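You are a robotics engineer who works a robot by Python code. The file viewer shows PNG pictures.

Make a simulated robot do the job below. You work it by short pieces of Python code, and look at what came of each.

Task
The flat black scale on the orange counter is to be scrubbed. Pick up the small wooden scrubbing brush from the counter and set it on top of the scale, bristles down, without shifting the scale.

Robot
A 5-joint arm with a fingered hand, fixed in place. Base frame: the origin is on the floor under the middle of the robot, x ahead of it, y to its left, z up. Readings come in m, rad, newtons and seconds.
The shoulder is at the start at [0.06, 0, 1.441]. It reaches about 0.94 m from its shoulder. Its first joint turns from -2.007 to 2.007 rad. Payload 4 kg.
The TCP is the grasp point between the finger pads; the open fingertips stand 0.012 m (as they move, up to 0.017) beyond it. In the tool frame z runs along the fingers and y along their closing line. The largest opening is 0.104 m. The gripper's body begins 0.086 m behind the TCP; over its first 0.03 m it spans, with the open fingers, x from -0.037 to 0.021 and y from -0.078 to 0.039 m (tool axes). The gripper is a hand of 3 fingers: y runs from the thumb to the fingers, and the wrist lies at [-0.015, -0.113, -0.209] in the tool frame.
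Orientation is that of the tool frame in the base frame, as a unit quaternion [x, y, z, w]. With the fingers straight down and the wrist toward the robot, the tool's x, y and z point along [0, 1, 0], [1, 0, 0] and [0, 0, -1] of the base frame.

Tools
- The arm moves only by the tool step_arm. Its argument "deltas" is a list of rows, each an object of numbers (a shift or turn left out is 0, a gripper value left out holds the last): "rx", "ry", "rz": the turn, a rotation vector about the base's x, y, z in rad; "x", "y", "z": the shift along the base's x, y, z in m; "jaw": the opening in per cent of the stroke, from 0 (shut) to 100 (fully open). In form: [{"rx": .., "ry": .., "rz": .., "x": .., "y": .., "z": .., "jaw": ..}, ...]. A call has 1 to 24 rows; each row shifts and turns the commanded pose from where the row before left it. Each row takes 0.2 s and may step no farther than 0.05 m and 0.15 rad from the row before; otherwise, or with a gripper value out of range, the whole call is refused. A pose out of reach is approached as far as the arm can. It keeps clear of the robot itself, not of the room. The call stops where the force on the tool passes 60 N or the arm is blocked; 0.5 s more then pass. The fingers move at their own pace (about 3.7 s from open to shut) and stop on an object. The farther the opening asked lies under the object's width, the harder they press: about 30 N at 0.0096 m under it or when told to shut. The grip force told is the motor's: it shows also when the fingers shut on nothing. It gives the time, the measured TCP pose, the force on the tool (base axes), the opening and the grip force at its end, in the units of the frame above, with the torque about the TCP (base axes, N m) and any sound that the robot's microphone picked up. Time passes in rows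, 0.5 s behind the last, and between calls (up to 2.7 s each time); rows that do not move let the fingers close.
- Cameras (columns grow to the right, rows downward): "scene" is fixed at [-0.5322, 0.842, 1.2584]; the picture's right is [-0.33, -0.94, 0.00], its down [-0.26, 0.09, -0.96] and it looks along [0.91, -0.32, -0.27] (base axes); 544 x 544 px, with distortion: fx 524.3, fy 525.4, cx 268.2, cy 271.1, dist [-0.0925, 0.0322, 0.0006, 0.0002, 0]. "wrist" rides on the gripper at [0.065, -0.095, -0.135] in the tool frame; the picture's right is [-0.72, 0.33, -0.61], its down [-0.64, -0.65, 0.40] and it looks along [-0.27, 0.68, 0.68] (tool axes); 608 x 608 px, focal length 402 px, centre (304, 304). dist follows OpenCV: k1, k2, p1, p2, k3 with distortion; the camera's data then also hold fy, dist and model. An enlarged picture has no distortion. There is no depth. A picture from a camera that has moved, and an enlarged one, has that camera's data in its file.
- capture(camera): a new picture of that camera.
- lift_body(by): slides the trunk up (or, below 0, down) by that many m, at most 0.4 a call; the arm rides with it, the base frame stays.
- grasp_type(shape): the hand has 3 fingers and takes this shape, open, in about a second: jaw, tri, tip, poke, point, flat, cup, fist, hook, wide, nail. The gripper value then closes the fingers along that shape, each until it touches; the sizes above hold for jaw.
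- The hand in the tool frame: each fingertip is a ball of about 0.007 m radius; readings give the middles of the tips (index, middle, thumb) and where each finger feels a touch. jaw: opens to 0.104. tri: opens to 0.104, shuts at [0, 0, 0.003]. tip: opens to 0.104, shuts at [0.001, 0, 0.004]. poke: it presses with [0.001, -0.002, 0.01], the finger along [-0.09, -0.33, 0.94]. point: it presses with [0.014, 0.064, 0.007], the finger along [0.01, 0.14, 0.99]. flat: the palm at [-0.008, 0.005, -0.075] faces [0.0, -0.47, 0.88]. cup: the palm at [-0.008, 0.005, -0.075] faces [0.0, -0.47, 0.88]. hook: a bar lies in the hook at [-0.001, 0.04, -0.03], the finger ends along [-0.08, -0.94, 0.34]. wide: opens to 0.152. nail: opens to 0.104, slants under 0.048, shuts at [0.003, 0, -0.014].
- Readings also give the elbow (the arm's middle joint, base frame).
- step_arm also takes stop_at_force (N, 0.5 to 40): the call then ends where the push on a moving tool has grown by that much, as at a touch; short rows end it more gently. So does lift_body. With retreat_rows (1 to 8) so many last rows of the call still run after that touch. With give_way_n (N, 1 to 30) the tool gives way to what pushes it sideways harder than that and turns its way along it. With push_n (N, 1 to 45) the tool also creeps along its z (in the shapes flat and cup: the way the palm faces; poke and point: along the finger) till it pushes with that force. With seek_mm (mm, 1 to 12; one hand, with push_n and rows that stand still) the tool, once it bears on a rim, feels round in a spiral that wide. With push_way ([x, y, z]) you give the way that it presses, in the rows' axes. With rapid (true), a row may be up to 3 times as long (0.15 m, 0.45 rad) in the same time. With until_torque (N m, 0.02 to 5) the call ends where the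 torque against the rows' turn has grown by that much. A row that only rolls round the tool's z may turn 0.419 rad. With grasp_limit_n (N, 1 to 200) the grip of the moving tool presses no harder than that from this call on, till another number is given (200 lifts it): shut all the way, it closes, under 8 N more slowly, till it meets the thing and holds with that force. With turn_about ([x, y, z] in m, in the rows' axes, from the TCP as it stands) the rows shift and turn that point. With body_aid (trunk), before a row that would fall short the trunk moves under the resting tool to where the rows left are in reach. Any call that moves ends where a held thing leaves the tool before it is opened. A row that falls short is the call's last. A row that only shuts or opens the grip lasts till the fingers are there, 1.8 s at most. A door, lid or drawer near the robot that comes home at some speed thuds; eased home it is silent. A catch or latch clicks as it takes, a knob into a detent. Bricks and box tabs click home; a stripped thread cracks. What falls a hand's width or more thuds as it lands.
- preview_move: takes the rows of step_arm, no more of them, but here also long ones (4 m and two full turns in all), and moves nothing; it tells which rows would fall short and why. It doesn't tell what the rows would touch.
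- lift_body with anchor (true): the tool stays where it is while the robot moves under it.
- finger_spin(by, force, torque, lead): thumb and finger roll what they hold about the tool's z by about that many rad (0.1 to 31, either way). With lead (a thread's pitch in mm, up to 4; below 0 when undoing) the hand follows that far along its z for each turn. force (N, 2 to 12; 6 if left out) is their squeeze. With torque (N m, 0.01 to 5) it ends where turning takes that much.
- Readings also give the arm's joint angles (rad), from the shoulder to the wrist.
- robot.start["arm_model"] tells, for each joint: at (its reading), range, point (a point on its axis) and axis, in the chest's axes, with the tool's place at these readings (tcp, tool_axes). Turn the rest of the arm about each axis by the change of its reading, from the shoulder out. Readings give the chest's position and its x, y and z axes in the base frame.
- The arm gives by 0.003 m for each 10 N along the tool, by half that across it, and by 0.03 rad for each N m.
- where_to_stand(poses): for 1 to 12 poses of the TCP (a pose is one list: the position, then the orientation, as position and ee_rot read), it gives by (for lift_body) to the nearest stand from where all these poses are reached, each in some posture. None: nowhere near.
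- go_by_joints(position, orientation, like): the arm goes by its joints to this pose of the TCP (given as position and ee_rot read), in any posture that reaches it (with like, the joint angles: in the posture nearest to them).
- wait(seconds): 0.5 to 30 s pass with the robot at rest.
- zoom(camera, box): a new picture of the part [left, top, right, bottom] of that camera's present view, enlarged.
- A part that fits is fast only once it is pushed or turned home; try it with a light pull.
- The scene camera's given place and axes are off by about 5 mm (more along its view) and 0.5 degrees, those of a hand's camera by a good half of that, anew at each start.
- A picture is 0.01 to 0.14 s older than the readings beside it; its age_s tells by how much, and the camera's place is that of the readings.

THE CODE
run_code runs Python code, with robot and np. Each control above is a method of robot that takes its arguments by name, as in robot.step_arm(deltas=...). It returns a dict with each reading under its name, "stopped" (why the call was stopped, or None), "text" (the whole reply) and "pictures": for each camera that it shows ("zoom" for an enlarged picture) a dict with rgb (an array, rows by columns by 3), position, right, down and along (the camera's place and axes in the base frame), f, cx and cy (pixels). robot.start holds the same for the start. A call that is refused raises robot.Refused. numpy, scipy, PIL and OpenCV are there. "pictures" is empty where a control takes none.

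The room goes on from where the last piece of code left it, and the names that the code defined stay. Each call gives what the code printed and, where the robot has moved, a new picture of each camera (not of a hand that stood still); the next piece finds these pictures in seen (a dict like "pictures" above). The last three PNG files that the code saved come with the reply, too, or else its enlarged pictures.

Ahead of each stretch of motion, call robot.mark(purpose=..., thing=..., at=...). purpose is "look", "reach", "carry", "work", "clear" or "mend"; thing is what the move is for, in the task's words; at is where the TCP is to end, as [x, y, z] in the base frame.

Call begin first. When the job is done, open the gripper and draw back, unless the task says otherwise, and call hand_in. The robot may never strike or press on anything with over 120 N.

Request:
begin()

```text
The code runs in /workdir/runs/start0.
time: 0.0
position: [0.1384, 0.273, 0.9566]
ee_rot: [0.177, 0.952, 0.247, 0.021]
ft_force: [-0.1, 0.0, -0.8]
ft_torque: [-0.02, -0.03, 0.0]
width: 0.1036
grasp_force: 0.1
shape: jaw
fingertips: [[0.0064, 0.0581, 0.0025], [-0.011, 0.0588, 0.0041], [0.0, -0.0593, 0.0012]]
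joint angles: [-1.234, 1.745, 0.0, 2.255, 0.0, -2.004, 0.051]
elbow: [0.1655, 0.3105, 1.3458]
trunk travel left (down, up): [-0.954, 0.036]
chest position: [-0.0002, 0.0013, 1.4397]
chest axes: [[1.0, 0.0, 0.0], [0.0, 1.0, -0.0002], [0.0, 0.0002, 1.0]]
at 0 s; pictures: scene, wrist
```

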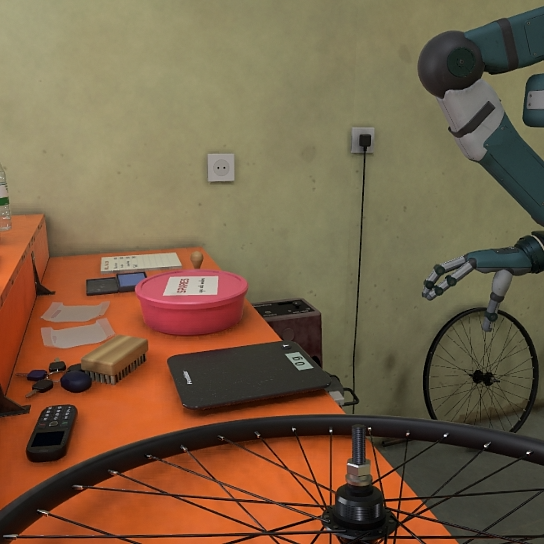

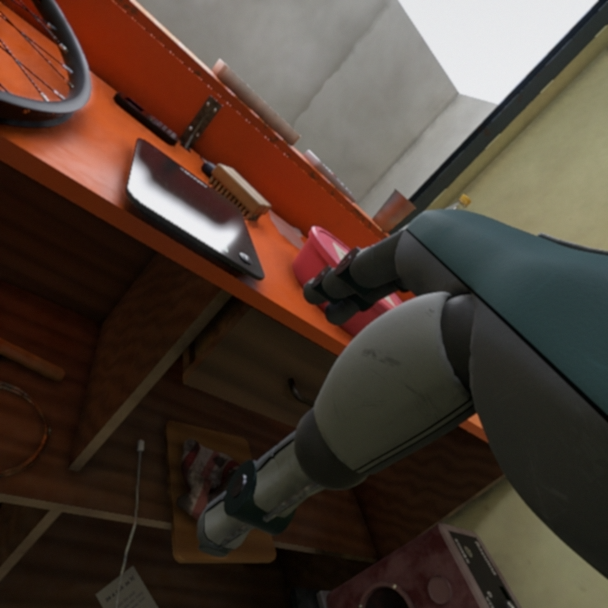

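```python
import json
s=robot.start
for k,v in s.items():
    if k!='pictures': print(k, v)
for c,p in s['pictures'].items():
    print(c,{k:v for k,v in p.items() if k!='rgb'})
z1=robot.zoom(camera='scene',box=[60,310,180,430])
z2=robot.zoom(camera='scene',box=[150,290,350,490])
z3=robot.zoom(camera='wrist',box=[110,110,310,310])
for z in (z1,z2,z3):
    print({k:v for k,v in z['pictures']['zoom'].items() if k!='rgb'})
```

```text
stopped None
text time: 0.0
position: [0.1384, 0.273, 0.9566]
ee_rot: [0.177, 0.952, 0.247, 0.021]
ft_force: [-0.1, 0.0, -0.8]
ft_torque: [-0.02, -0.03, 0.0]
width: 0.1036
grasp_force: 0.1
shape: jaw
fingertips: [[0.0064, 0.0581, 0.0025], [-0.011, 0.0588, 0.0041], [0.0, -0.0593, 0.0012]]
joint angles: [-1.234, 1.745, 0.0, 2.255, 0.0, -2.004, 0.051]
elbow: [0.1655, 0.3105, 1.3458]
trunk travel left (down, up): [-0.954, 0.036]
chest position: [-0.0002, 0.0013, 1.4397]
chest axes: [[1.0, 0.0, 0.0], [0.0, 1.0, -0.0002], [0.0, 0.0002, 1.0]]
time 0.0
position [0.1384, 0.273, 0.9566]
ee_rot [0.177, 0.952, 0.247, 0.021]
ft_force [-0.1, 0.0, -0.8]
ft_torque [-0.02, -0.03, 0.0]
width 0.1036
grasp_force 0.1
shape jaw
fingertips [[0.0064, 0.0581, 0.0025], [-0.011, 0.0588, 0.0041], [0.0, -0.0593, 0.0012]]
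joint angles [-1.234, 1.745, 0.0, 2.255, 0.0, -2.004, 0.051]
elbow [0.1655, 0.3105, 1.3458]
trunk travel left (down, up) [-0.954, 0.036]
chest position [-0.0002, 0.0013, 1.4397]
chest axes [[1.0, 0.0, 0.0], [0.0, 1.0, -0.0002], [0.0, 0.0002, 1.0]]
arm_model {'at': [-1.23395, 1.74533, 0.0, 2.25514, 0.0, -2.00311, 0.05061], 'range': [[-1.95477, 1.95477], [-0.31416, 2.70526], [0.0, 0.0], [0.03491, 2.56563], [0.0, 0.0], [-2.00713, 2.00713], [-3.00197, 3.00197]], 'point': [[0.06, -0.0003, -0.0999], [0.06, -0.0003, 0.0001], [0.0931, 0.0943, -0.0176], [0.1683, 0.309, -0.0956], [0.148, 0.251, -0.1981], [0.0876, 0.0787, -0.3556], [0.1087, 0.1389, -0.3846]], 'axis': [[0.0, 0.0002, -1.0], [-0.9438, 0.3306, 0.0001], [0.0, 0.0, 0.0], [-0.9438, 0.3306, 0.0001], [0.0, 0.0, 0.0], [-0.9438, 0.3306, 0.0001], [0.3009, 0.8593, -0.4135]], 'slides': [False, False, False, False, False, False, False], 'tcp': [0.1379, 0.2731, -0.4844], 'tool_axes': [[-0.9357, 0.3499, 0.0461], [0.3283, 0.8151, 0.4774], [0.1294, 0.4618, -0.8775]]}
scene {'position': array([-0.5322,  0.842 ,  1.2584]), 'right': array([-0.3317, -0.9434,  0.    ]), 'down': array([-0.2568,  0.0903, -0.9622]), 'along': array([ 0.9077, -0.3192, -0.2722]), 'f': 524.3, 'cx': 268.2, 'cy': 271.1, 'fy': 525.4, 'dist': array([-0.0925,  0.0322,  0.0006,  0.0002,  0.    ]), 'model': 'radial', 'age_s': 0.038}
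wrist {'position': array([0.0272, 0.1559, 1.0319]), 'right': array([ 0.7008, -0.2682,  0.6611]), 'down': array([ 0.438 , -0.5697, -0.6954]), 'along': array([ 0.5631,  0.7769, -0.2817]), 'f': 402.2, 'cx': 304.0, 'cy': 304.0, 'age_s': 0.05}
{'position': array([-0.5322,  0.842 ,  1.2584]), 'right': array([-0.3317, -0.9434,  0.    ]), 'down': array([-0.2568,  0.0903, -0.9622]), 'along': array([ 0.9077, -0.3192, -0.2722]), 'f': 2292.5, 'cx': 930.6, 'cy': -167.5, 'age_s': 0.038}
{'position': array([-0.5322,  0.842 ,  1.2584]), 'right': array([-0.3317, -0.9434,  0.    ]), 'down': array([-0.2568,  0.0903, -0.9622]), 'along': array([ 0.9077, -0.3192, -0.2722]), 'f': 1399.2, 'cx': 321.8, 'cy': -50.5, 'age_s': 0.038}
{'position': array([0.0272, 0.1559, 1.0319]), 'right': array([ 0.7008, -0.2682,  0.6611]), 'down': array([ 0.438 , -0.5697, -0.6954]), 'along': array([ 0.5631,  0.7769, -0.2817]), 'f': 1222.7, 'cx': 589.8, 'cy': 589.8, 'age_s': 0.05}
at 0 s; pictures: 002_zoom.png, 003_zoom.png, 004_zoom.png
```

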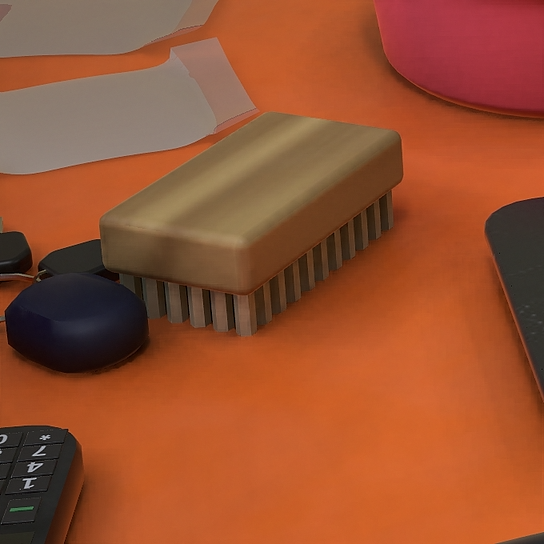

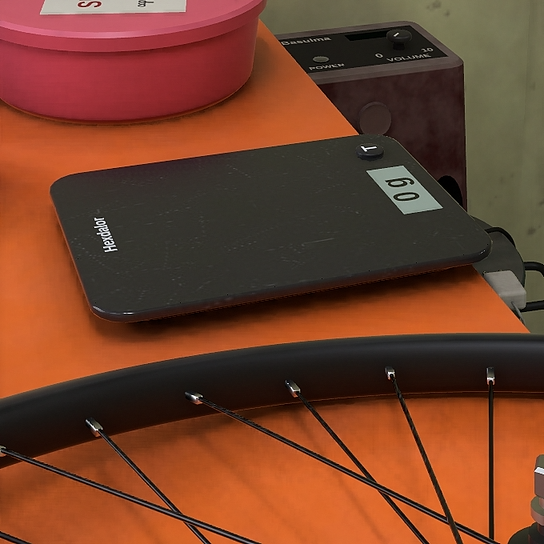

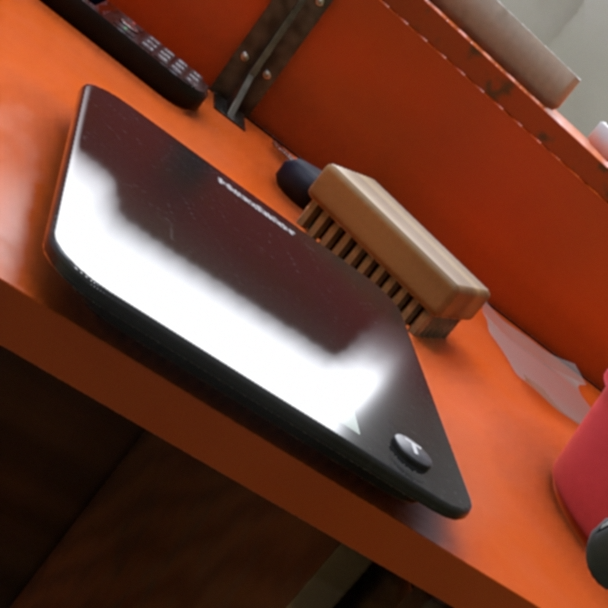

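```python
z4=robot.zoom(camera='wrist',box=[190,140,291,241])
z5=robot.zoom(camera='scene',box=[70,315,161,406])
z6=robot.zoom(camera='scene',box=[0,180,290,470])
Z={i:z['pictures']['zoom'] for i,z in enumerate([z1,z2,z3,z4,z5,z6],1)}
def ray(p,u,v):
    d=np.array(p['along'])+np.array(p['right'])*(u-p['cx'])/p['f']+np.array(p['down'])*(v-p['cy'])/p.get('fy',p['f'])
    return np.array(p['position']),d/np.linalg.norm(d)
def tri(*rs):
    A=np.zeros((3,3));b=np.zeros(3)
    for o,d in rs:
        M=np.eye(3)-np.outer(d,d);A+=M;b+=M@o
    x=np.linalg.solve(A,b)
    return x,[np.linalg.norm(np.cross(x-o,d)) for o,d in rs]
def proj(p,x):
    d=np.array(x)-p['position'];z=d@p['along']
    return np.array([p['cx']+p['f']*(d@p['right'])/z,p['cy']+p.get('fy',p['f'])*(d@p['down'])/z])
def onz(p,u,v,z):
    o,d=ray(p,u,v);return o+d*(z-o[2])/d[2]
np.set_printoptions(precision=4,suppress=True)
print('T',tri(ray(Z[2],369,149),ray(Z[3],412,448)))
print('logo',tri(ray(Z[2],105,234),ray(Z[3],257,206)))
```

```text
T (array([0.2112, 0.549 , 0.9017]), [np.float64(0.002503246640595094), np.float64(0.002503246640595091)])
logo (array([0.1579, 0.7239, 0.8997]), [np.float64(0.0023900198436281037), np.float64(0.002390019843628637)])
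at 0 s; pictures: 005_zoom.png, 006_zoom.png, 007_zoom.png
```

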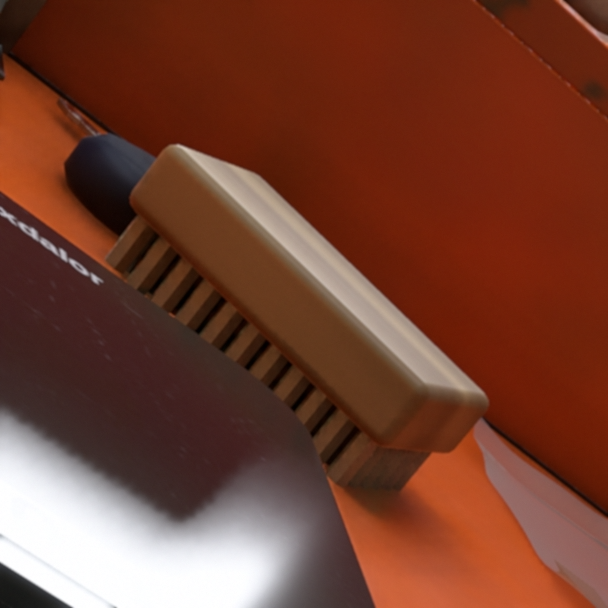

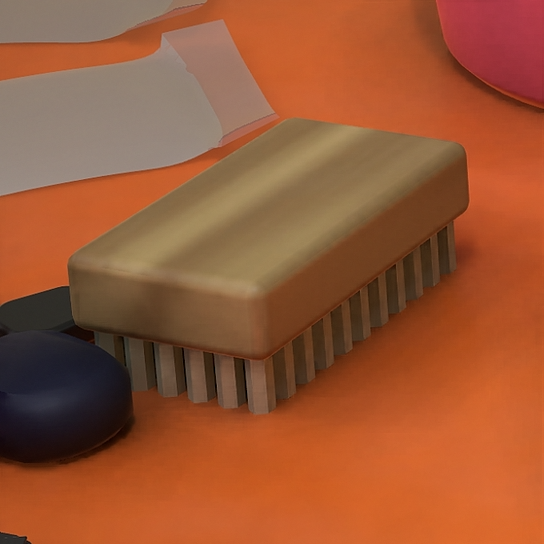

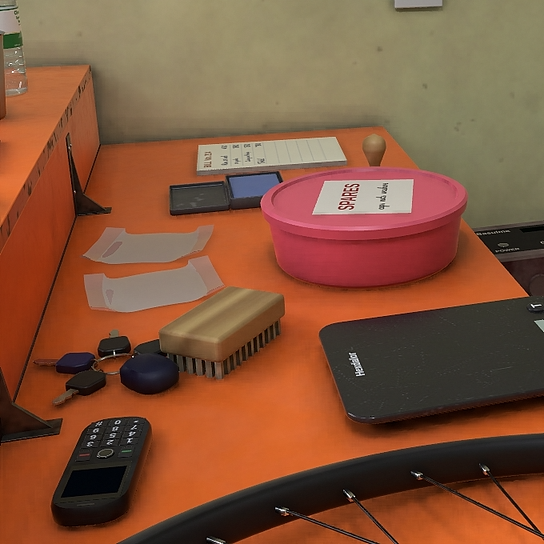

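```python
pts={'A':((70,258),(257,173)),'B':((265,291),(175,145)),'C':((466,144),(427,387)),'D':((285,118),(490,397)),
'Bb':((262,414),(106,262)),'Cb':((456,270),(343,487)),'Bw':((266,360),(128,203)),'Cw':((469,210),(385,447))}
P={}
for k,(a,b) in pts.items():
    P[k],e=tri(ray(Z[5],*a),ray(Z[4],*b));print(k,P[k],e[0])
for a,b in ['AB','BC','CD','DA']:
    d=P[b]-P[a];print(a,b,np.linalg.norm(d),np.degrees(np.arctan2(d[1],d[0])))
print('ctr',(P['A']+P['B']+P['C']+P['D'])/4)
print('scale scene',[onz(Z[2],u,v,0.9) for u,v in [(45,177),(388,133),(503,250),(93,318)]])
print('scale wrist',[onz(Z[3],u,v,0.9) for u,v in [(395,298),(478,520),(45,250),(85,82)]])
print('fob',tri(ray(Z[1],77,320),ray(Z[4],115,182)))
for n,(u,v) in dict(bowl_l=(275,270),bowl_f=(360,287),bowl_r=(455,262),phone1=(150,430),phone2=(130,510),wallbase=(15,395),wallbase2=(100,145),brk=(60,425),key=(150,350),key2=(115,348),wrap=(224,288)).items():
    print(n,onz(Z[6],u,v,0.882))
```

```text
A [0.2334 0.871  0.9181] 0.0026201761357663384
B [0.1985 0.8248 0.9177] 0.0023442098604948346
C [0.2729 0.7661 0.9185] 0.002930906906285751
D [0.3083 0.8128 0.9186] 0.0031213143096794757
Bb [0.2038 0.8279 0.8806] 0.002988524036385127
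Cb [0.2743 0.7711 0.881 ] 0.0021569654159693335
Bw [0.1985 0.8259 0.8979] 0.0031102245635502945
Cw [0.2745 0.7664 0.8982] 0.002534072184027251
A B 0.05792373313524682 -127.07824768096734
B C 0.09474000082552367 -38.28618790311252
C D 0.05854158998373378 52.80128416170052
D A 0.094849950029409 142.0892721532842
ctr [0.2533 0.8187 0.9183]
scale scene [array([0.2467, 0.7434, 0.9   ]), array([0.24  , 0.5253, 0.9   ]), array([0.0738, 0.5262, 0.9   ]), array([0.0776, 0.7458, 0.9   ])]
scale wrist [array([0.2342, 0.7261, 0.9   ]), array([0.2339, 0.5196, 0.9   ]), array([0.0717, 0.5191, 0.9   ]), array([0.0728, 0.7137, 0.9   ])]
fob (array([0.2068, 0.8805, 0.8916]), [np.float64(0.005411039437277976), np.float64(0.00541103943727806)])
bowl_l [0.4372 0.7584 0.882 ]
bowl_f [0.3615 0.6823 0.882 ]
bowl_r [0.3962 0.5717 0.882 ]
phone1 [0.1442 0.8816 0.882 ]
phone2 [0.0464 0.8931 0.882 ]
wallbase [0.2347 0.9827 0.882 ]
wallbase2 [1.0784 0.9622 0.882 ]
brk [0.1739 0.945  0.882 ]
key [0.2827 0.8823 0.882 ]
key2 [0.2969 0.9112 0.882 ]
wrap [0.4045 0.8126 0.882 ]
at 0 s; pictures: none, as the robot has not moved
```

```python
from scipy.spatial.transform import Rotation as R
from scipy.optimize import least_squares
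am=s['arm_model'];q0=np.array(am['at']);idx=[0,1,3,5,6]
chest0=np.array(s['chest position'])
R0=R.from_matrix(np.array(am['tool_axes']).T).as_matrix()
def fk(q5,cz,full=False):
    Rm=np.eye(3);t=np.zeros(3);J=[]
    for i,q in zip(idx,q5):
        a=np.array(am['axis'][i]);a/=np.linalg.norm(a);p=np.array(am['point'][i])
        J.append(Rm@p+t+[chest0[0],chest0[1],cz])
        r=R.from_rotvec(a*(q-q0[i])).as_matrix()
        t=t+Rm@(p-r@p);Rm=Rm@r
    pos=Rm@np.array(am['tcp'])+t+[chest0[0],chest0[1],cz]
    return (pos,Rm@R0,J) if full else (pos,Rm@R0)
print(fk(q0[idx],chest0[2]))
lo=np.array(am['range'])[idx,0];hi=np.array(am['range'])[idx,1]
def ik(pos,yaw,lean,cz,qi=None):
    y=np.array([np.cos(yaw)*np.cos(lean),np.sin(yaw)*np.cos(lean),np.sin(lean)])
    def f(q):
        p,r=fk(q,cz);return np.r_[p-pos,0.3*(r[:,1]-y)]
    o=least_squares(f,qi if qi is not None else [-1.3,1.4,1.0,0.2,0.0],bounds=(lo,hi))
    return o.x,np.linalg.norm(o.fun)
G=np.array([0.2533,0.8187,0.911])
for yaw in (52.5,58):
  for lean in (0,3,5,7,10,14):
    for cz in (1.1,1.15,1.2):
        q,e=ik(G,np.radians(yaw),np.radians(lean),cz)
        print(yaw,lean,cz,q,round(e,4),fk(q,cz)[1][:,2])
```

```text
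(array([0.1377, 0.2744, 0.9553]), array([[-0.9357,  0.3283,  0.1294],
       [ 0.3499,  0.8151,  0.4618],
       [ 0.0461,  0.4774, -0.8775]]))
52.5 0 1.1 [-1.3031  1.4561  0.2147  0.7509  0.4982] 0.0056 [-0.2432  0.2008 -0.949 ]
52.5 0 1.15 [-1.3031  1.5277  0.2147  0.677   0.4993] 0.0068 [-0.2431  0.2033 -0.9485]
52.5 0 1.2 [-1.3032  1.6002  0.2147  0.5963  0.5035] 0.011 [-0.243   0.2122 -0.9465]
52.5 3 1.1 [-1.3029  1.36    0.4195  0.5987  0.4909] 0.0 [-0.2289  0.238  -0.9439]
52.5 3 1.15 [-1.3029  1.4654  0.3538  0.559   0.4909] 0.0 [-0.2289  0.238  -0.9439]
52.5 3 1.2 [-1.303   1.6093  0.2147  0.5476  0.4942] 0.0032 [-0.2288  0.2451 -0.9421]
52.5 5 1.1 [-1.3029  1.2956  0.5614  0.4839  0.4896] 0.0 [-0.2191  0.2714 -0.9372]
52.5 5 1.15 [-1.3029  1.3897  0.5191  0.4321  0.4896] 0.0 [-0.219   0.2714 -0.9372]
52.5 5 1.2 [-1.3029  1.5379  0.3693  0.4337  0.4896] 0.0 [-0.219   0.2714 -0.9372]
52.5 7 1.1 [-1.303   1.2555  0.6564  0.3918  0.4877] 0.0 [-0.209   0.3042 -0.9294]
52.5 7 1.15 [-1.303   1.3485  0.6177  0.3376  0.4877] 0.0 [-0.209   0.3042 -0.9294]
52.5 7 1.2 [-1.303   1.475   0.5114  0.3174  0.4877] 0.0 [-0.209   0.3042 -0.9294]
52.5 10 1.1 [-1.3031  1.2144  0.7633  0.2707  0.4838] 0.0 [-0.1937  0.3521 -0.9157]
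52.5 10 1.15 [-1.3031  1.3083  0.7246  0.2156  0.4837] 0.0 [-0.1937  0.3521 -0.9157]
52.5 10 1.2 [-1.3031  1.4269  0.6352  0.1864  0.4837] 0.0 [-0.1937  0.3521 -0.9157]
52.5 14 1.1 [-1.3033  1.1795  0.8697  0.1263  0.4763] 0.0 [-0.1728  0.4135 -0.8939]
52.5 14 1.15 [-1.3033  1.2759  0.8281  0.0716  0.4763] 0.0 [-0.1728  0.4135 -0.8939]
52.5 14 1.2 [-1.3033  1.3924  0.7444  0.0387  0.4763] 0.0 [-0.1728  0.4135 -0.8939]
58 0 1.1 [-1.3069  1.4503  0.2148  0.7708  0.3827] 0.0122 [-0.1927  0.1487 -0.9699]
58 0 1.15 [-1.3069  1.5212  0.2147  0.6988  0.3832] 0.0132 [-0.1926  0.15   -0.9697]
58 0 1.2 [-1.3069  1.5927  0.2148  0.6207  0.386 ] 0.0172 [-0.1923  0.157  -0.9687]
58 3 1.1 [-1.3067  1.457   0.2148  0.7279  0.3742] 0.0036 [-0.1793  0.18   -0.9672]
58 3 1.15 [-1.3067  1.5287  0.2148  0.6539  0.3752] 0.0049 [-0.1792  0.1824 -0.9668]
58 3 1.2 [-1.3068  1.6013  0.2148  0.5736  0.3784] 0.0093 [-0.1788  0.1906 -0.9652]
58 5 1.1 [-1.3066  1.3768  0.3829  0.6112  0.3702] 0.0 [-0.17    0.2056 -0.9638]
58 5 1.15 [-1.3066  1.4924  0.2972  0.5813  0.3702] 0.0 [-0.17    0.2056 -0.9638]
58 5 1.2 [-1.3067  1.6074  0.2148  0.541   0.3733] 0.0041 [-0.1696  0.2136 -0.9621]
58 7 1.1 [-1.3066  1.3051  0.5384  0.4912  0.3688] 0.0 [-0.1602  0.2388 -0.9578]
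58 7 1.15 [-1.3066  1.3996  0.4951  0.44    0.3688] 0.0 [-0.1602  0.2388 -0.9578]
58 7 1.2 [-1.3066  1.5603  0.3208  0.4537  0.3688] 0.0 [-0.1602  0.2388 -0.9578]
58 10 1.1 [-1.3067  1.2465  0.6774  0.3568  0.3659] 0.0 [-0.1453  0.2876 -0.9466]
58 10 1.15 [-1.3067  1.3392  0.6394  0.302   0.3659] 0.0 [-0.1453  0.2876 -0.9466]
58 10 1.2 [-1.3067  1.4631  0.5385  0.279   0.3659] 0.0 [-0.1453  0.2876 -0.9466]
58 14 1.1 [-1.3069  1.1991  0.8054  0.2045  0.3605] 0.0 [-0.1251  0.351  -0.928 ]
58 14 1.15 [-1.3069  1.2936  0.7661  0.1492  0.3605] 0.0 [-0.1251  0.351  -0.928 ]
58 14 1.2 [-1.3069  1.4107  0.6804  0.1179  0.3605] 0.0 [-0.1251  0.351  -0.928 ]
at 0 s; pictures: none, as the robot has not moved
```

```python
def ik2(pos,pitch,roll,cz,qi):
    def f(q):
        p,r=fk(q,cz);return np.r_[p-pos,0.3*(q[1]+q[2]+q[3]-pitch),0.3*(q[4]-roll)]
    l=lo.copy();l[2]=0.22
    o=least_squares(f,np.clip(qi,l+1e-4,hi-1e-4),bounds=(l,hi));return o.x,np.linalg.norm(o.fun)
def state(r):
    q=np.array(r['joint angles'])[idx]
    return np.array(r['position']),R.from_quat(r['ee_rot']).as_matrix(),q,r['chest position'][2]
def rows_for(r,way,jaw=None,verbose=True):
    # way: list of (pos,pitch,roll)
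    p,Rm,q,cz=state(r);rows=[]
    for (pp,pi,ro) in way:
        q,e=ik2(np.array(pp),pi,ro,cz,q);Rn=fk(q,cz)[1]
        d=np.array(pp)-p;rv=R.from_matrix(Rn@Rm.T).as_rotvec()
        row=dict(zip(['x','y','z','rx','ry','rz'],[float(v) for v in np.r_[d,rv]]))
        if jaw is not None: row['jaw']=jaw
        rows.append(row);p=np.array(pp);Rm=Rn
        if verbose: print(p,q,round(e,4),round(np.linalg.norm(d),3),round(np.linalg.norm(rv),3))
    return rows
def ease(n):
    t=np.arange(1,n+1)/n;return 3*t**2-2*t**3
def bez(ps,t):
    ps=[np.array(p,float) for p in ps]
    while len(ps)>1: ps=[a+(b-a)*t for a,b in zip(ps[:-1],ps[1:])]
    return ps[0]
G=np.array([0.2533,0.8187,0.914])
qg,e=ik(G,np.radians(52.5),np.radians(5),1.15);pg=qg[1:4].sum();rg=qg[4]
Rg=fk(qg,1.15)[1]
p,Rm,q,cz=state(s)
PRE=np.array([0.243,0.760,0.995])
way=[(bez([p,[0.185,0.49,1.01],PRE],t),q[1:4].sum()+(pg-q[1:4].sum())*t,q[4]+(rg-q[4])*t) for t in ease(17)]
rows=rows_for(s,way,jaw=85)
print(robot.preview_move(deltas=rows)['text'])
print(robot.where_to_stand(poses=[list(map(float,np.r_[G,R.from_matrix(Rg).as_quat()]))])['text'])
# wheel extent
W=s['pictures']['wrist']
print('wheel',[onz(W,u,v,0.91) for u,v in [(90,85),(60,120),(10,125)]])
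```

```text
[0.1393 0.2773 0.9577] [-1.2314  1.731   2.2612 -1.9928  0.0554] 0.0 0.005 0.008
[0.142  0.2897 0.9606] [-1.2354  1.6893  2.2644 -1.9445  0.0678] 0.0 0.013 0.015
[0.1462 0.3091 0.9649] [-1.241   1.6263  2.2644 -1.8663  0.0872] 0.0 0.02 0.023
[0.1517 0.3348 0.9702] [-1.2475  1.5491  2.2553 -1.7601  0.1124] 0.0 0.027 0.03
[0.1583 0.3659 0.9759] [-1.2543  1.4665  2.2309 -1.6295  0.1425] 0.0 0.032 0.036
[0.166  0.4014 0.9815] [-1.2608  1.3881  2.186  -1.4796  0.1763] 0.0 0.037 0.041
[0.1743 0.4404 0.9867] [-1.2669  1.323   2.1174 -1.3171  0.2129] 0.0 0.04 0.044
[0.1833 0.4819 0.9911] [-1.2724  1.2778  2.024  -1.1486  0.251 ] 0.0 0.043 0.046
[0.1925 0.5248 0.9945] [-1.2774  1.256   1.9067 -0.9791  0.2896] 0.0 0.044 0.047
[0.2017 0.5679 0.9968] [-1.2816  1.2581  1.7677 -0.8121  0.3278] 0.0 0.044 0.047
[0.2108 0.61   0.998 ] [-1.2853  1.2824  1.6098 -0.6499  0.3643] 0.0 0.043 0.045
[0.2193 0.6496 0.9983] [-1.2884  1.3263  1.4366 -0.4939  0.3981] 0.0 0.041 0.042
[0.227  0.6854 0.9979] [-1.291   1.3862  1.2519 -0.3455  0.4282] 0.0 0.037 0.037
[0.2335 0.7158 0.997 ] [-1.293   1.4578  1.0618 -0.2071  0.4535] 0.0 0.031 0.031
[0.2386 0.7394 0.996 ] [-1.2945  1.5343  0.8772 -0.0838  0.4728] 0.0 0.024 0.024
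[0.2418 0.7546 0.9953] [-1.2954  1.6023  0.7235  0.0117  0.4852] 0.0 0.016 0.015
[0.243 0.76  0.995] [-1.2957  1.6329  0.6564  0.0516  0.4896] 0.0 0.006 0.005
would fall short: row 2, 3, 4, 5, 6, 7, 8, 9, 10, 11, 12, 13, 14, 16 (row 2: the arm would meet the robot's body; short by 0.013 m and 0.017 rad; another posture of the arm reaches the last pose; with body_aid the robot looks for a place from which the rows are in reach)
fingertips at the last pose, as now bent (base frame): [[0.273, 0.81, 0.999], [0.286, 0.802, 0.992], [0.206, 0.714, 0.988]]
by: None
wheel [array([0.0041, 0.7442, 0.91  ]), array([0.0063, 0.5572, 0.91  ]), array([-0.0114,  0.4842,  0.91  ])]
at 0 s; pictures: scene, wrist
```

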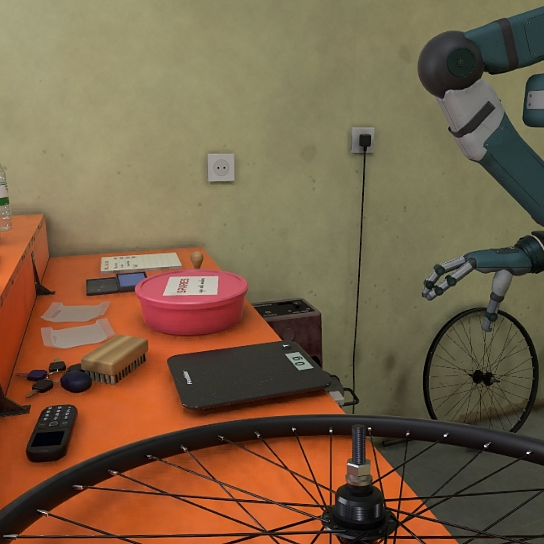

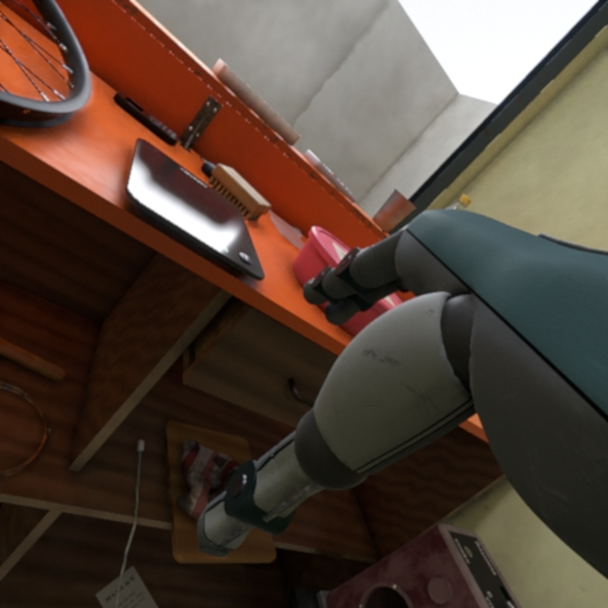

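```python
for yaw in (52.5,60,76.7):
  for lean in (5,8,11,15,20,25):
    qq,e=ik(G,np.radians(yaw),np.radians(lean),1.15)
    Rq=fk(qq,1.15)[1]
    print(yaw,lean,qq,round(e,4),robot.where_to_stand(poses=[list(map(float,np.r_[G,R.from_matrix(Rq).as_quat()]))])['text'])
for rr in ([dict(x=0,y=0,z=0)],[dict(x=0.008,y=0.025,z=0)]*4,[dict(x=0.008,y=0.025,z=0.005)]*4,[dict(x=0.008,y=0.025,z=-0.005)]*4,rows[:2],rows[:4]):
    print(rr[0],robot.preview_move(deltas=rr)['text'])
```

```text
52.5 5 [-1.3029  1.383   0.5237  0.4341  0.4896] 0.0 by: None
52.5 8 [-1.303   1.3267  0.661   0.2976  0.4866] 0.0 by: None
52.5 11 [-1.3031  1.2922  0.7573  0.1807  0.4821] 0.0 by: None
52.5 15 [-1.3034  1.2641  0.8529  0.0405  0.474 ] 0.0 by: -0.3
52.5 20 [-1.3038  1.2475  0.9392 -0.1189  0.4606] 0.0 by: -0.4
52.5 25 [-1.3043  1.2456  0.9995 -0.2652  0.4437] 0.0 by: -0.4
60 5 [-1.308   1.5276  0.2148  0.6345  0.3283] 0.0013 by: None
60 8 [-1.3081  1.3856  0.5159  0.424   0.3255] 0.0 by: None
60 11 [-1.3082  1.329   0.6525  0.2903  0.3227] 0.0 by: None
60 15 [-1.3083  1.2852  0.7757  0.1398  0.3175] 0.0 by: None
60 20 [-1.3086  1.2556  0.8843 -0.0276  0.309 ] 0.0 by: -0.3
60 25 [-1.309   1.244   0.9614 -0.181   0.2981] 0.0 by: -0.4
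76.7 5 [-1.3214  1.5174  0.2148  0.6584 -0.0204] 0.0102 by: None
76.7 8 [-1.3215  1.5254  0.2147  0.6128 -0.0211] 0.002 by: None
76.7 11 [-1.3215  1.3918  0.4983  0.4139 -0.0212] 0.0 by: None
76.7 15 [-1.3215  1.3182  0.6764  0.2395 -0.0209] 0.0 by: None
76.7 20 [-1.3214  1.271   0.8163  0.0596 -0.0203] 0.0 by: None
76.7 25 [-1.3214  1.2477  0.9141 -0.1021 -0.0196] 0.0 by: -0.3
{'x': 0, 'y': 0, 'z': 0} every row is in reach
fingertips at the last pose, as now bent (base frame): [[0.152, 0.324, 0.981], [0.168, 0.319, 0.98], [0.119, 0.226, 0.926]]
{'x': 0.008, 'y': 0.025, 'z': 0} every row is in reach
fingertips at the last pose, as now bent (base frame): [[0.184, 0.424, 0.981], [0.2, 0.419, 0.98], [0.151, 0.326, 0.926]]
{'x': 0.008, 'y': 0.025, 'z': 0.005} would fall short: row 1, 2, 3, 4 (row 1: the arm would meet the robot's body; short by 0.016 m and 0.0 rad; another posture of the arm reaches the last pose; with body_aid the robot looks for a place from which the rows are in reach)
fingertips at the last pose, as now bent (base frame): [[0.184, 0.424, 1.001], [0.2, 0.419, 1.0], [0.151, 0.326, 0.946]]
{'x': 0.008, 'y': 0.025, 'z': -0.005} every row is in reach
fingertips at the last pose, as now bent (base frame): [[0.184, 0.424, 0.961], [0.2, 0.419, 0.96], [0.151, 0.326, 0.906]]
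{'x': 0.0009306678646884281, 'y': 0.0043337881706314585, 'z': 0.0010583701780406685, 'rx': -0.0018906638556147794, 'ry': 0.003813673661890311, 'rz': -0.0067680385814727255, 'jaw': 85} would fall short: row 2 (row 2: the arm would meet the robot's body; short by 0.013 m and 0.017 rad; no clear posture reaches the last pose from here; with body_aid the robot looks for a place from which the rows are in reach)
fingertips at the last pose, as now bent (base frame): [[0.156, 0.341, 0.985], [0.172, 0.336, 0.983], [0.121, 0.243, 0.931]]
{'x': 0.0009306678646884281, 'y': 0.0043337881706314585, 'z': 0.0010583701780406685, 'rx': -0.0018906638556147794, 'ry': 0.003813673661890311, 'rz': -0.0067680385814727255, 'jaw': 85} would fall short: row 2, 3, 4 (row 2: the arm would meet the robot's body; short by 0.013 m and 0.017 rad; no clear posture reaches the last pose from here; with body_aid the robot looks for a place from which the rows are in reach)
fingertips at the last pose, as now bent (base frame): [[0.167, 0.386, 0.993], [0.184, 0.381, 0.991], [0.129, 0.288, 0.943]]
at 0 s; pictures: scene, wrist
```

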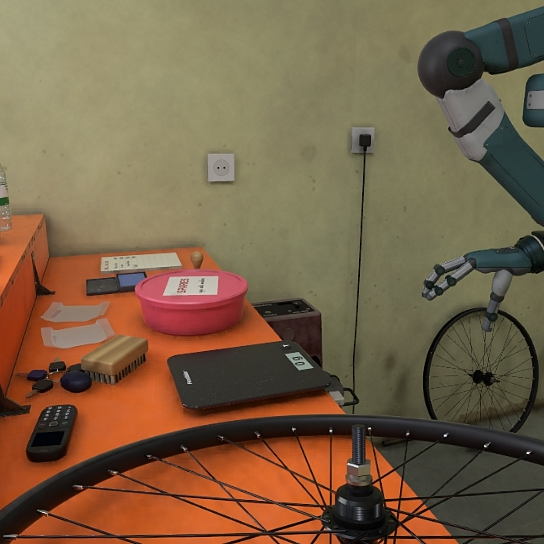

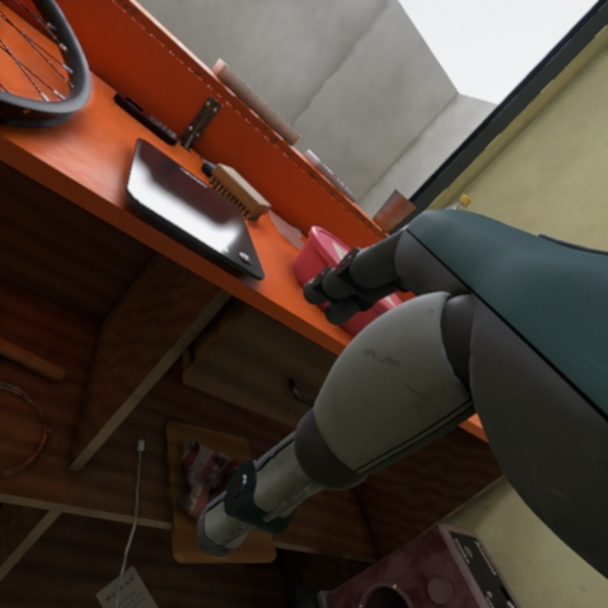

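```python
p,Rm,q,cz=state(s)
def mkway(PRE,pg,rg,n=17):
    way=[]
    for t in ease(n):
        pos=bez([p,p+(PRE-p)*[1/3,1/3,0]+[0,0,-0.003],p+(PRE-p)*[2/3,2/3,1]+[0,0,0.015],PRE],t)
        way.append((pos,q[1:4].sum()+(pg-q[1:4].sum())*t,q[4]+(rg-q[4])*t))
    return way
rows=rows_for(s,mkway(PRE,pg,rg),jaw=85)
print(robot.preview_move(deltas=rows)['text'])
for lean in (4,5,7,10):
    qq,e=ik(G,np.radians(52.5),np.radians(lean),1.14)
    w=mkway(PRE,qq[1:4].sum(),qq[4])
    w+=[(PRE+[0,0,0.3],qq[1:4].sum(),qq[4]),((PRE+G)/2+[0,0,0.3],qq[1:4].sum(),qq[4]),(G+[0,0,0.3],qq[1:4].sum(),qq[4])]
    print(lean,robot.preview_move(deltas=rows_for(s,w,jaw=85,verbose=False))['text'])
```

```text
[0.1394 0.2779 0.9565] [-1.2316  1.7325  2.2571 -1.9902  0.0554] 0.0 0.005 0.008
[0.1424 0.2916 0.9565] [-1.2362  1.6953  2.2494 -1.9354  0.0678] 0.0 0.014 0.015
[0.147  0.3131 0.957 ] [-1.2425  1.6392  2.2345 -1.8494  0.0872] 0.0 0.022 0.023
[0.153  0.3412 0.9585] [-1.2496  1.5707  2.2099 -1.7363  0.1124] 0.0 0.029 0.03
[0.1602 0.3746 0.9613] [-1.2567  1.4968  2.1723 -1.6011  0.1425] 0.0 0.034 0.036
[0.1683 0.4122 0.9655] [-1.2634  1.4253  2.1183 -1.449   0.1763] 0.0 0.039 0.041
[0.177  0.4527 0.971 ] [-1.2694  1.3636  2.0455 -1.2858  0.2129] 0.0 0.042 0.044
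[0.1861 0.495  0.9771] [-1.2747  1.3179  1.9524 -1.1171  0.251 ] 0.0 0.044 0.046
[0.1953 0.538  0.9834] [-1.2793  1.2924  1.8389 -0.9476  0.2896] 0.0 0.044 0.047
[0.2044 0.5803 0.989 ] [-1.2833  1.2888  1.7061 -0.7814  0.3278] 0.0 0.044 0.047
[0.2131 0.6208 0.9934] [-1.2866  1.3071  1.5561 -0.6209  0.3643] 0.0 0.042 0.045
[0.2212 0.6584 0.9963] [-1.2894  1.3453  1.3916 -0.4679  0.3981] 0.0 0.039 0.042
[0.2284 0.6918 0.9975] [-1.2916  1.4003  1.2164 -0.3242  0.4282] 0.0 0.034 0.037
[0.2344 0.7199 0.9973] [-1.2934  1.4677  1.0363 -0.1916  0.4535] 0.0 0.029 0.031
[0.239  0.7414 0.9964] [-1.2946  1.5403  0.8622 -0.0748  0.4728] 0.0 0.022 0.024
[0.242  0.7551 0.9954] [-1.2954  1.6044  0.7184  0.0147  0.4852] 0.0 0.014 0.015
[0.243 0.76  0.995] [-1.2957  1.6329  0.6564  0.0516  0.4896] 0.0 0.005 0.005
every row is in reach
fingertips at the last pose, as now bent (base frame): [[0.273, 0.81, 0.999], [0.286, 0.802, 0.992], [0.206, 0.715, 0.987]]
4 every row is in reach
fingertips at the last pose, as now bent (base frame): [[0.283, 0.869, 1.216], [0.296, 0.861, 1.21], [0.217, 0.773, 1.207]]
5 every row is in reach
fingertips at the last pose, as now bent (base frame): [[0.283, 0.869, 1.218], [0.296, 0.861, 1.211], [0.217, 0.773, 1.206]]
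7 every row is in reach
fingertips at the last pose, as now bent (base frame): [[0.283, 0.869, 1.22], [0.296, 0.861, 1.213], [0.217, 0.773, 1.204]]
10 every row is in reach
fingertips at the last pose, as now bent (base frame): [[0.282, 0.868, 1.223], [0.296, 0.861, 1.216], [0.217, 0.774, 1.201]]
at 0 s; pictures: scene, wrist
```

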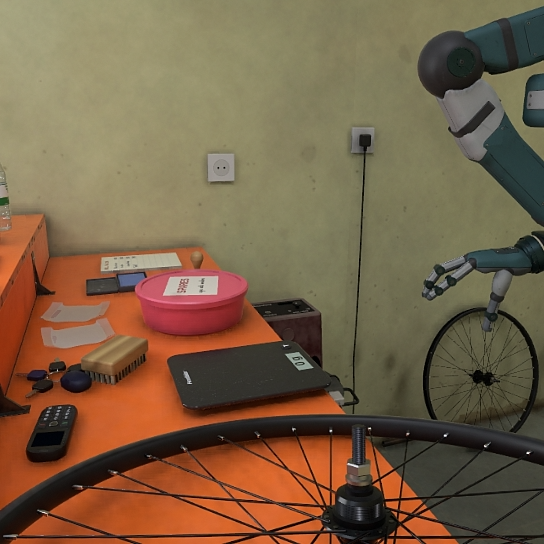

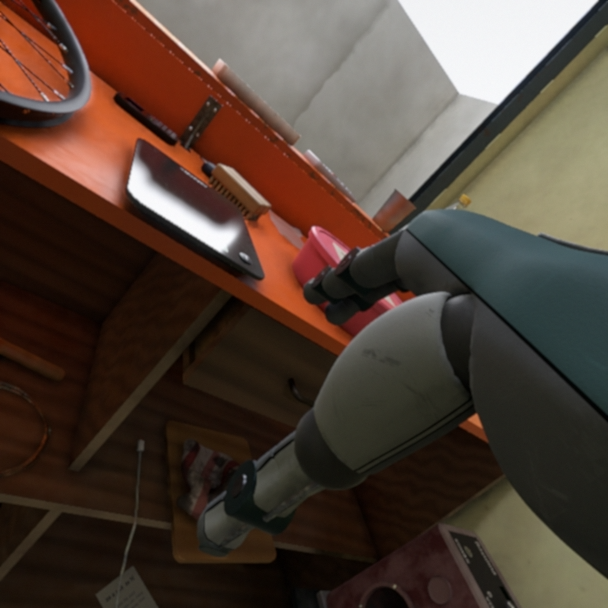

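```python
robot.mark(purpose='reach',thing='small wooden scrubbing brush',at=[float(v) for v in G])
r=robot.step_arm(deltas=rows);print(r['text'])
if not r['stopped'] and np.linalg.norm(np.array(r['position'])-PRE)<0.01:
    r=robot.lift_body(by=-0.30,anchor=True);print(r['text'])
```

```text
time: 3.9
position: [0.2426, 0.7617, 0.9931]
ee_rot: [0.311, 0.934, 0.094, -0.148]
ft_force: [0.7, -0.2, -1.2]
ft_torque: [0.01, 0.02, 0.01]
width: 0.0898
grasp_force: 0.0
shape: jaw
fingertips: [[0.0061, 0.0509, 0.0041], [-0.0108, 0.0506, 0.0031], [-0.0002, -0.0516, 0.0031]]
joint angles: [-1.299, 1.651, 0.0, 0.623, 0.0, 0.07, 0.489]
elbow: [0.1505, 0.3243, 1.3772]
joints allow a turn about the tool's z of: [0.0, 0.0]
trunk travel left (down, up): [-0.954, 0.036]
chest position: [-0.0003, 0.0013, 1.4397]
chest axes: [[1.0, 0.0, 0.0001], [0.0, 1.0, -0.0002], [-0.0001, 0.0002, 1.0]]
time: 6.9
position: [0.2414, 0.7614, 0.9948]
ee_rot: [0.311, 0.934, 0.095, -0.147]
ft_force: [-0.1, -0.7, 0.7]
ft_torque: [-0.02, 0.0, 0.01]
width: 0.0898
grasp_force: 0.0
shape: jaw
fingertips: [[0.0061, 0.0509, 0.0041], [-0.0108, 0.0506, 0.0031], [-0.0002, -0.0516, 0.0031]]
joint angles: [-1.299, 1.464, 0.0, 0.841, 0.0, 0.037, 0.489]
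elbow: [0.152, 0.3272, 1.3865]
out of reach, approached as far as the arm can: row 1
trunk travel left (down, up): [-0.9, 0.09]
chest position: [-0.0006, 0.0004, 1.3862]
chest axes: [[1.0, 0.0, 0.0], [0.0, 1.0, -0.0003], [0.0, 0.0003, 1.0]]
at 7 s; pictures: scene, wrist
```

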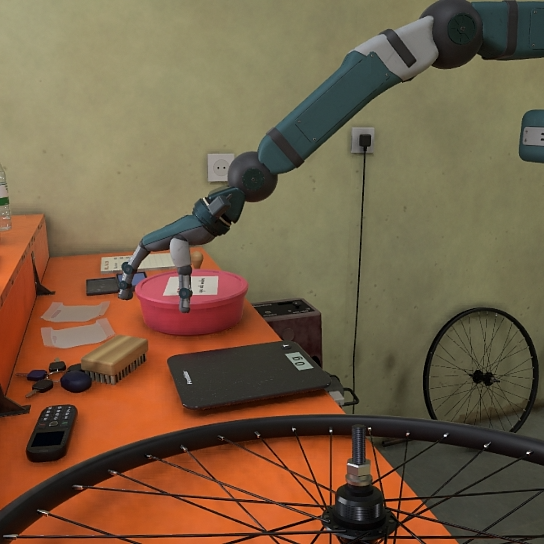

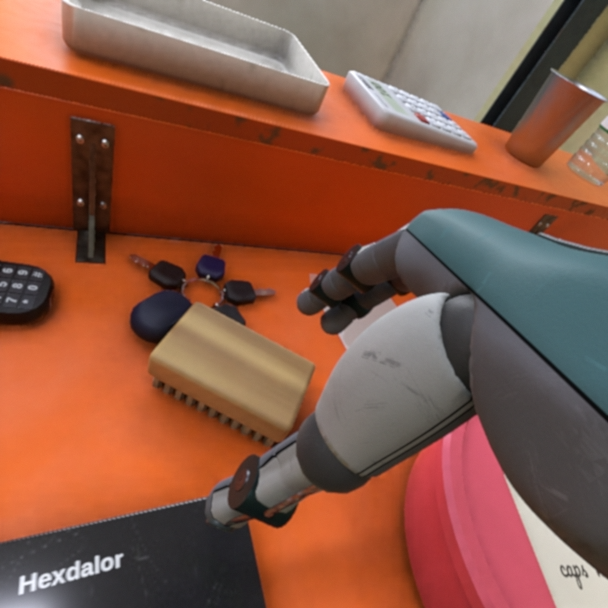

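```python
from PIL import Image,ImageDraw
W2=seen['wrist']
z7=robot.zoom(camera='wrist',box=[130,275,330,475]);Z[7]=z7['pictures']['zoom']
im=Image.fromarray(Z[7]['rgb']);d=ImageDraw.Draw(im)
for k,v in P.items():
    u=proj(Z[7],v);d.ellipse([u[0]-2,u[1]-2,u[0]+2,u[1]+2],fill='cyan');d.text((u[0]+4,u[1]),k,fill='white');print(k,u)
im.save('o1.png')
print('logo',proj(W2,[0.1579,0.7239,0.8997]))
z8=robot.zoom(camera='scene',box=[95,230,215,350]);Z[8]=z8['pictures']['zoom']
im=Image.fromarray(Z[8]['rgb']);d=ImageDraw.Draw(im)
p,Rm,q,cz=state(r)
for t in r['fingertips']:
    w=p+Rm@t;u=proj(Z[8],w);d.ellipse([u[0]-2,u[1]-2,u[0]+2,u[1]+2],fill='cyan');print(w,u)
im.save('o2.png')
print(fk(q,cz),p,Rm)
```

```text
A [211.4067  90.631 ]
B [ 70.6259 269.9866]
C [496.4331 492.0799]
D [573.2207 279.0288]
Bb [ 75.8146 349.3775]
Cb [437.132  543.1638]
Bw [ 59.5405 317.9654]
Cw [469.6236 531.6611]
logo [ 71.8344 588.0771]
[0.2669 0.806  0.9974] [112.6164 310.5845]
[0.2798 0.7962 0.9926] [139.9382 309.1193]
[0.2095 0.7214 0.9874] [387.6157 363.8348]
(array([0.2409, 0.7621, 0.9942]), array([[-0.7625,  0.6092, -0.218 ],
       [ 0.5523,  0.7883,  0.2711],
       [ 0.337 ,  0.0863, -0.9375]])) [0.2414 0.7614 0.9948] [[-0.7633  0.6091 -0.2156]
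 [ 0.5532  0.7884  0.269 ]
 [ 0.3338  0.0861 -0.9387]]
at 7 s; pictures: o1.png, o2.png
```

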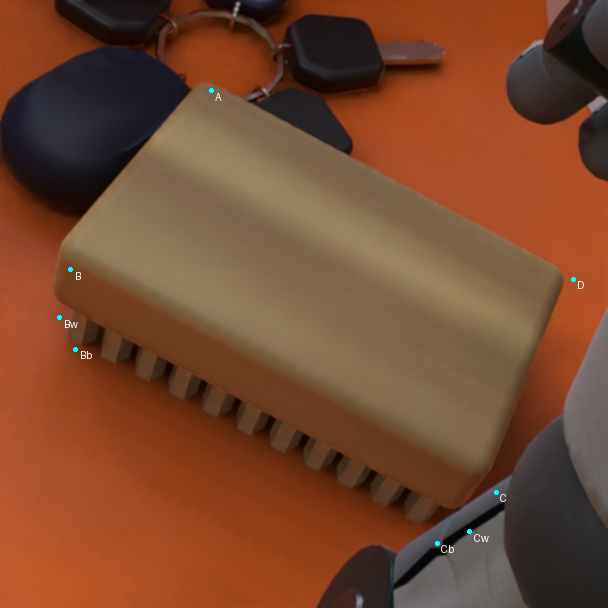

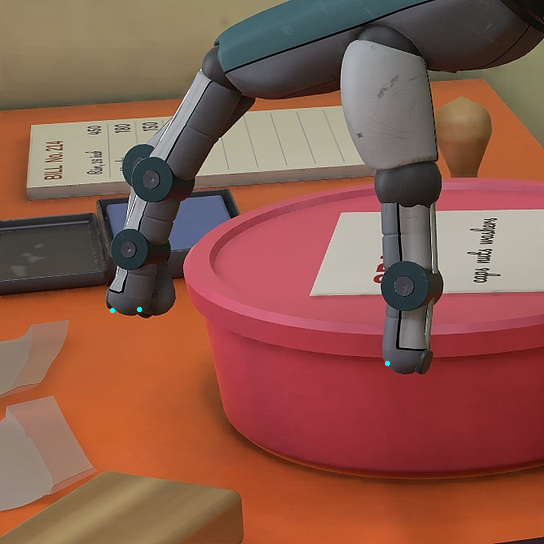

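```python
p,Rm,q,cz=state(r)
tips=[p+Rm@t for t in r['fingertips']]
obs=[]
for k,(a,b) in pts.items(): obs+=[(k,'s',Z[5],a,5),(k,'w',Z[4],b,5)]
for k,u in dict(A=(203,82),B=(63,247),C=(487,470),D=(563,272),Bw=(54,299),Cw=(457,510),Cb=(418,524),Bb=(69,338)).items(): obs.append((k,'w',Z[7],u,5))
obs+=[('T','s',Z[2],(369,149),2),('T','w',Z[3],(412,448),2),('L','s',Z[2],(105,234),2),('L','w',Z[3],(257,206),2),('L','w',W2,(72,572),2)]
for i,u in enumerate([(126,298),(156,298),(403,355)]): obs.append((i,'s',Z[8],u,3))
obs+=[(0,'w',Z[7],(547,83),6),(2,'w',W2,(226,508),5)]
names=list(pts)+['T','L'];X0=np.array([P[k] for k in pts]+[[0.2112,0.549,0.9017],[0.1579,0.7239,0.8997]])
def corr(c,e):
    B=np.array([c['right'],c['down'],c['along']]).T;B2=B@R.from_rotvec(e[3:]).as_matrix()
    o={k:v for k,v in c.items()};o['position']=np.array(c['position'])+B@e[:3];o['right'],o['down'],o['along']=B2.T;return o
def res(x):
    E={'s':x[:6],'w':x[6:12]};X=dict(zip(names,x[12:].reshape(-1,3)));X.update(dict(enumerate(tips)))
    o=[x[:6]/[.004,.004,.007,.007,.007,.007],x[6:12]/[.0025,.0025,.004,.004,.004,.004]]
    for k,c,cam,u,sg in obs: o.append((proj(corr(cam,E[c]),X[k])-u)/sg)
    return np.concatenate(o)
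o=least_squares(res,np.r_[np.zeros(12),X0.ravel()],x_scale=0.001)
ES,EW=o.x[:6],o.x[6:12];X=dict(zip(names,o.x[12:].reshape(-1,3)))
print(ES,EW,np.sqrt(np.mean(o.fun**2)),np.abs(o.fun).max())
for k,v in X.items(): print(k,v)
for a,b in ['AB','BC','CD','DA']:
    d=X[b]-X[a];print(a,b,np.linalg.norm(d),np.degrees(np.arctan2(d[1],d[0])))
C=(X['A']+X['B']+X['C']+X['D'])/4;print(C)
print('scale',[onz(corr(Z[2],ES),u,v,X['L'][2]) for u,v in [(45,177),(388,133),(503,250),(93,318)]])
```

```text
[-0.0027  0.001   0.0003 -0.0034 -0.0031 -0.0004] [ 0.0019 -0.0008 -0.0005  0.001   0.0006 -0.0008] 0.38115704486983626 1.0175882756189367
A [0.2345 0.8763 0.9171]
B [0.1995 0.831  0.9171]
C [0.2751 0.7718 0.9173]
D [0.3102 0.8176 0.9172]
Bb [0.2048 0.833  0.8794]
Cb [0.275  0.7768 0.8796]
Bw [0.1997 0.8317 0.897 ]
Cw [0.2763 0.7722 0.8969]
T [0.2135 0.5545 0.8999]
L [0.1593 0.7301 0.8985]
A B 0.057293245195322105 -127.6170434877858
B C 0.09599647120655025 -38.02156519240573
C D 0.057666154624798655 52.53775063623721
D A 0.09583846449083945 142.20047527194157
[0.2548 0.8242 0.9172]
scale [array([0.2424, 0.7495, 0.8985]), array([0.2357, 0.5329, 0.8985]), array([0.0715, 0.5327, 0.8985]), array([0.0752, 0.7511, 0.8985])]
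at 7 s; pictures: none, as the robot has not moved
```

```python
G=np.array([0.2548,0.8242,0.910])
robot.mark(purpose='reach',thing='small wooden scrubbing brush',at=[float(v) for v in G])
for lean in (5,6,7,8):
    for c in (1.10,1.13,1.16,1.19):
        qq,e=ik(G,np.radians(52.3),np.radians(lean),c);q2,e2=ik(G+[0,-0.003,0.03],np.radians(52.3),np.radians(lean),c);print(lean,c,qq,round(e,4),q2[2],round(e2,4))
r=robot.lift_body(by=-0.245,anchor=True);print(r['text'])
```

```text
5 1.1 [-1.3028  1.3512  0.4559  0.5324  0.4941] 0.0 0.5110750612253536 0.0
5 1.13 [-1.3028  1.408   0.4296  0.5021  0.494 ] 0.0 0.515995621497869 0.0
5 1.16 [-1.3028  1.4898  0.3536  0.4962  0.494 ] 0.0 0.49526882004957457 0.0
5 1.19 [-1.3028  1.6043  0.2147  0.5173  0.4957] 0.0016 0.4421812974869884 0.0
6 1.1 [-1.3028  1.3205  0.5244  0.4761  0.4932] 0.0 0.5710967052595568 0.0
6 1.13 [-1.3028  1.3755  0.5017  0.4438  0.4932] 0.0 0.5732297946057706 0.0
6 1.16 [-1.3028  1.4467  0.4469  0.4274  0.4932] 0.0 0.5537801576578905 0.0
6 1.19 [-1.3028  1.5551  0.3185  0.4474  0.4932] 0.0 0.5086656636074383 0.0
7 1.1 [-1.3029  1.2968  0.5791  0.4266  0.4921] 0.0 0.6213815287246653 0.0
7 1.13 [-1.3029  1.3513  0.5577  0.3933  0.4921] 0.0 0.6214625582164297 0.0
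7 1.16 [-1.3028  1.4188  0.5107  0.373   0.4921] 0.0 0.6024343680788926 0.0
7 1.19 [-1.3028  1.5073  0.4215  0.3736  0.4921] 0.0 0.5613287676658579 0.0
8 1.1 [-1.3029  1.2775  0.6255  0.3809  0.491 ] 0.0 0.6651789760084478 0.0
8 1.13 [-1.3029  1.332   0.6047  0.3473  0.491 ] 0.0 0.6635835469692015 0.0
8 1.16 [-1.3029  1.3975  0.5616  0.3248  0.4909] 0.0 0.6445695879296797 0.0
8 1.19 [-1.3029  1.4791  0.4864  0.3185  0.4909] 0.0 0.6057712670505226 0.0
time: 8.9
position: [0.2424, 0.7619, 0.9962]
ee_rot: [0.311, 0.934, 0.094, -0.148]
ft_force: [1.1, -0.4, 0.6]
ft_torque: [0.0, 0.0, -0.04]
width: 0.0898
grasp_force: 0.1
shape: jaw
fingertips: [[0.0061, 0.0509, 0.0041], [-0.0108, 0.0506, 0.0031], [-0.0002, -0.0516, 0.0031]]
joint angles: [-1.299, 1.464, 0.0, 0.84, 0.0, 0.038, 0.489]
elbow: [0.1519, 0.328, 1.3892]
out of reach, approached as far as the arm can: row 1
trunk travel left (down, up): [-0.9, 0.09]
chest position: [-0.0006, 0.0004, 1.3862]
chest axes: [[1.0, 0.0, 0.0], [0.0, 1.0, -0.0003], [0.0, 0.0003, 1.0]]
at 9 s; pictures: scene, wrist
```

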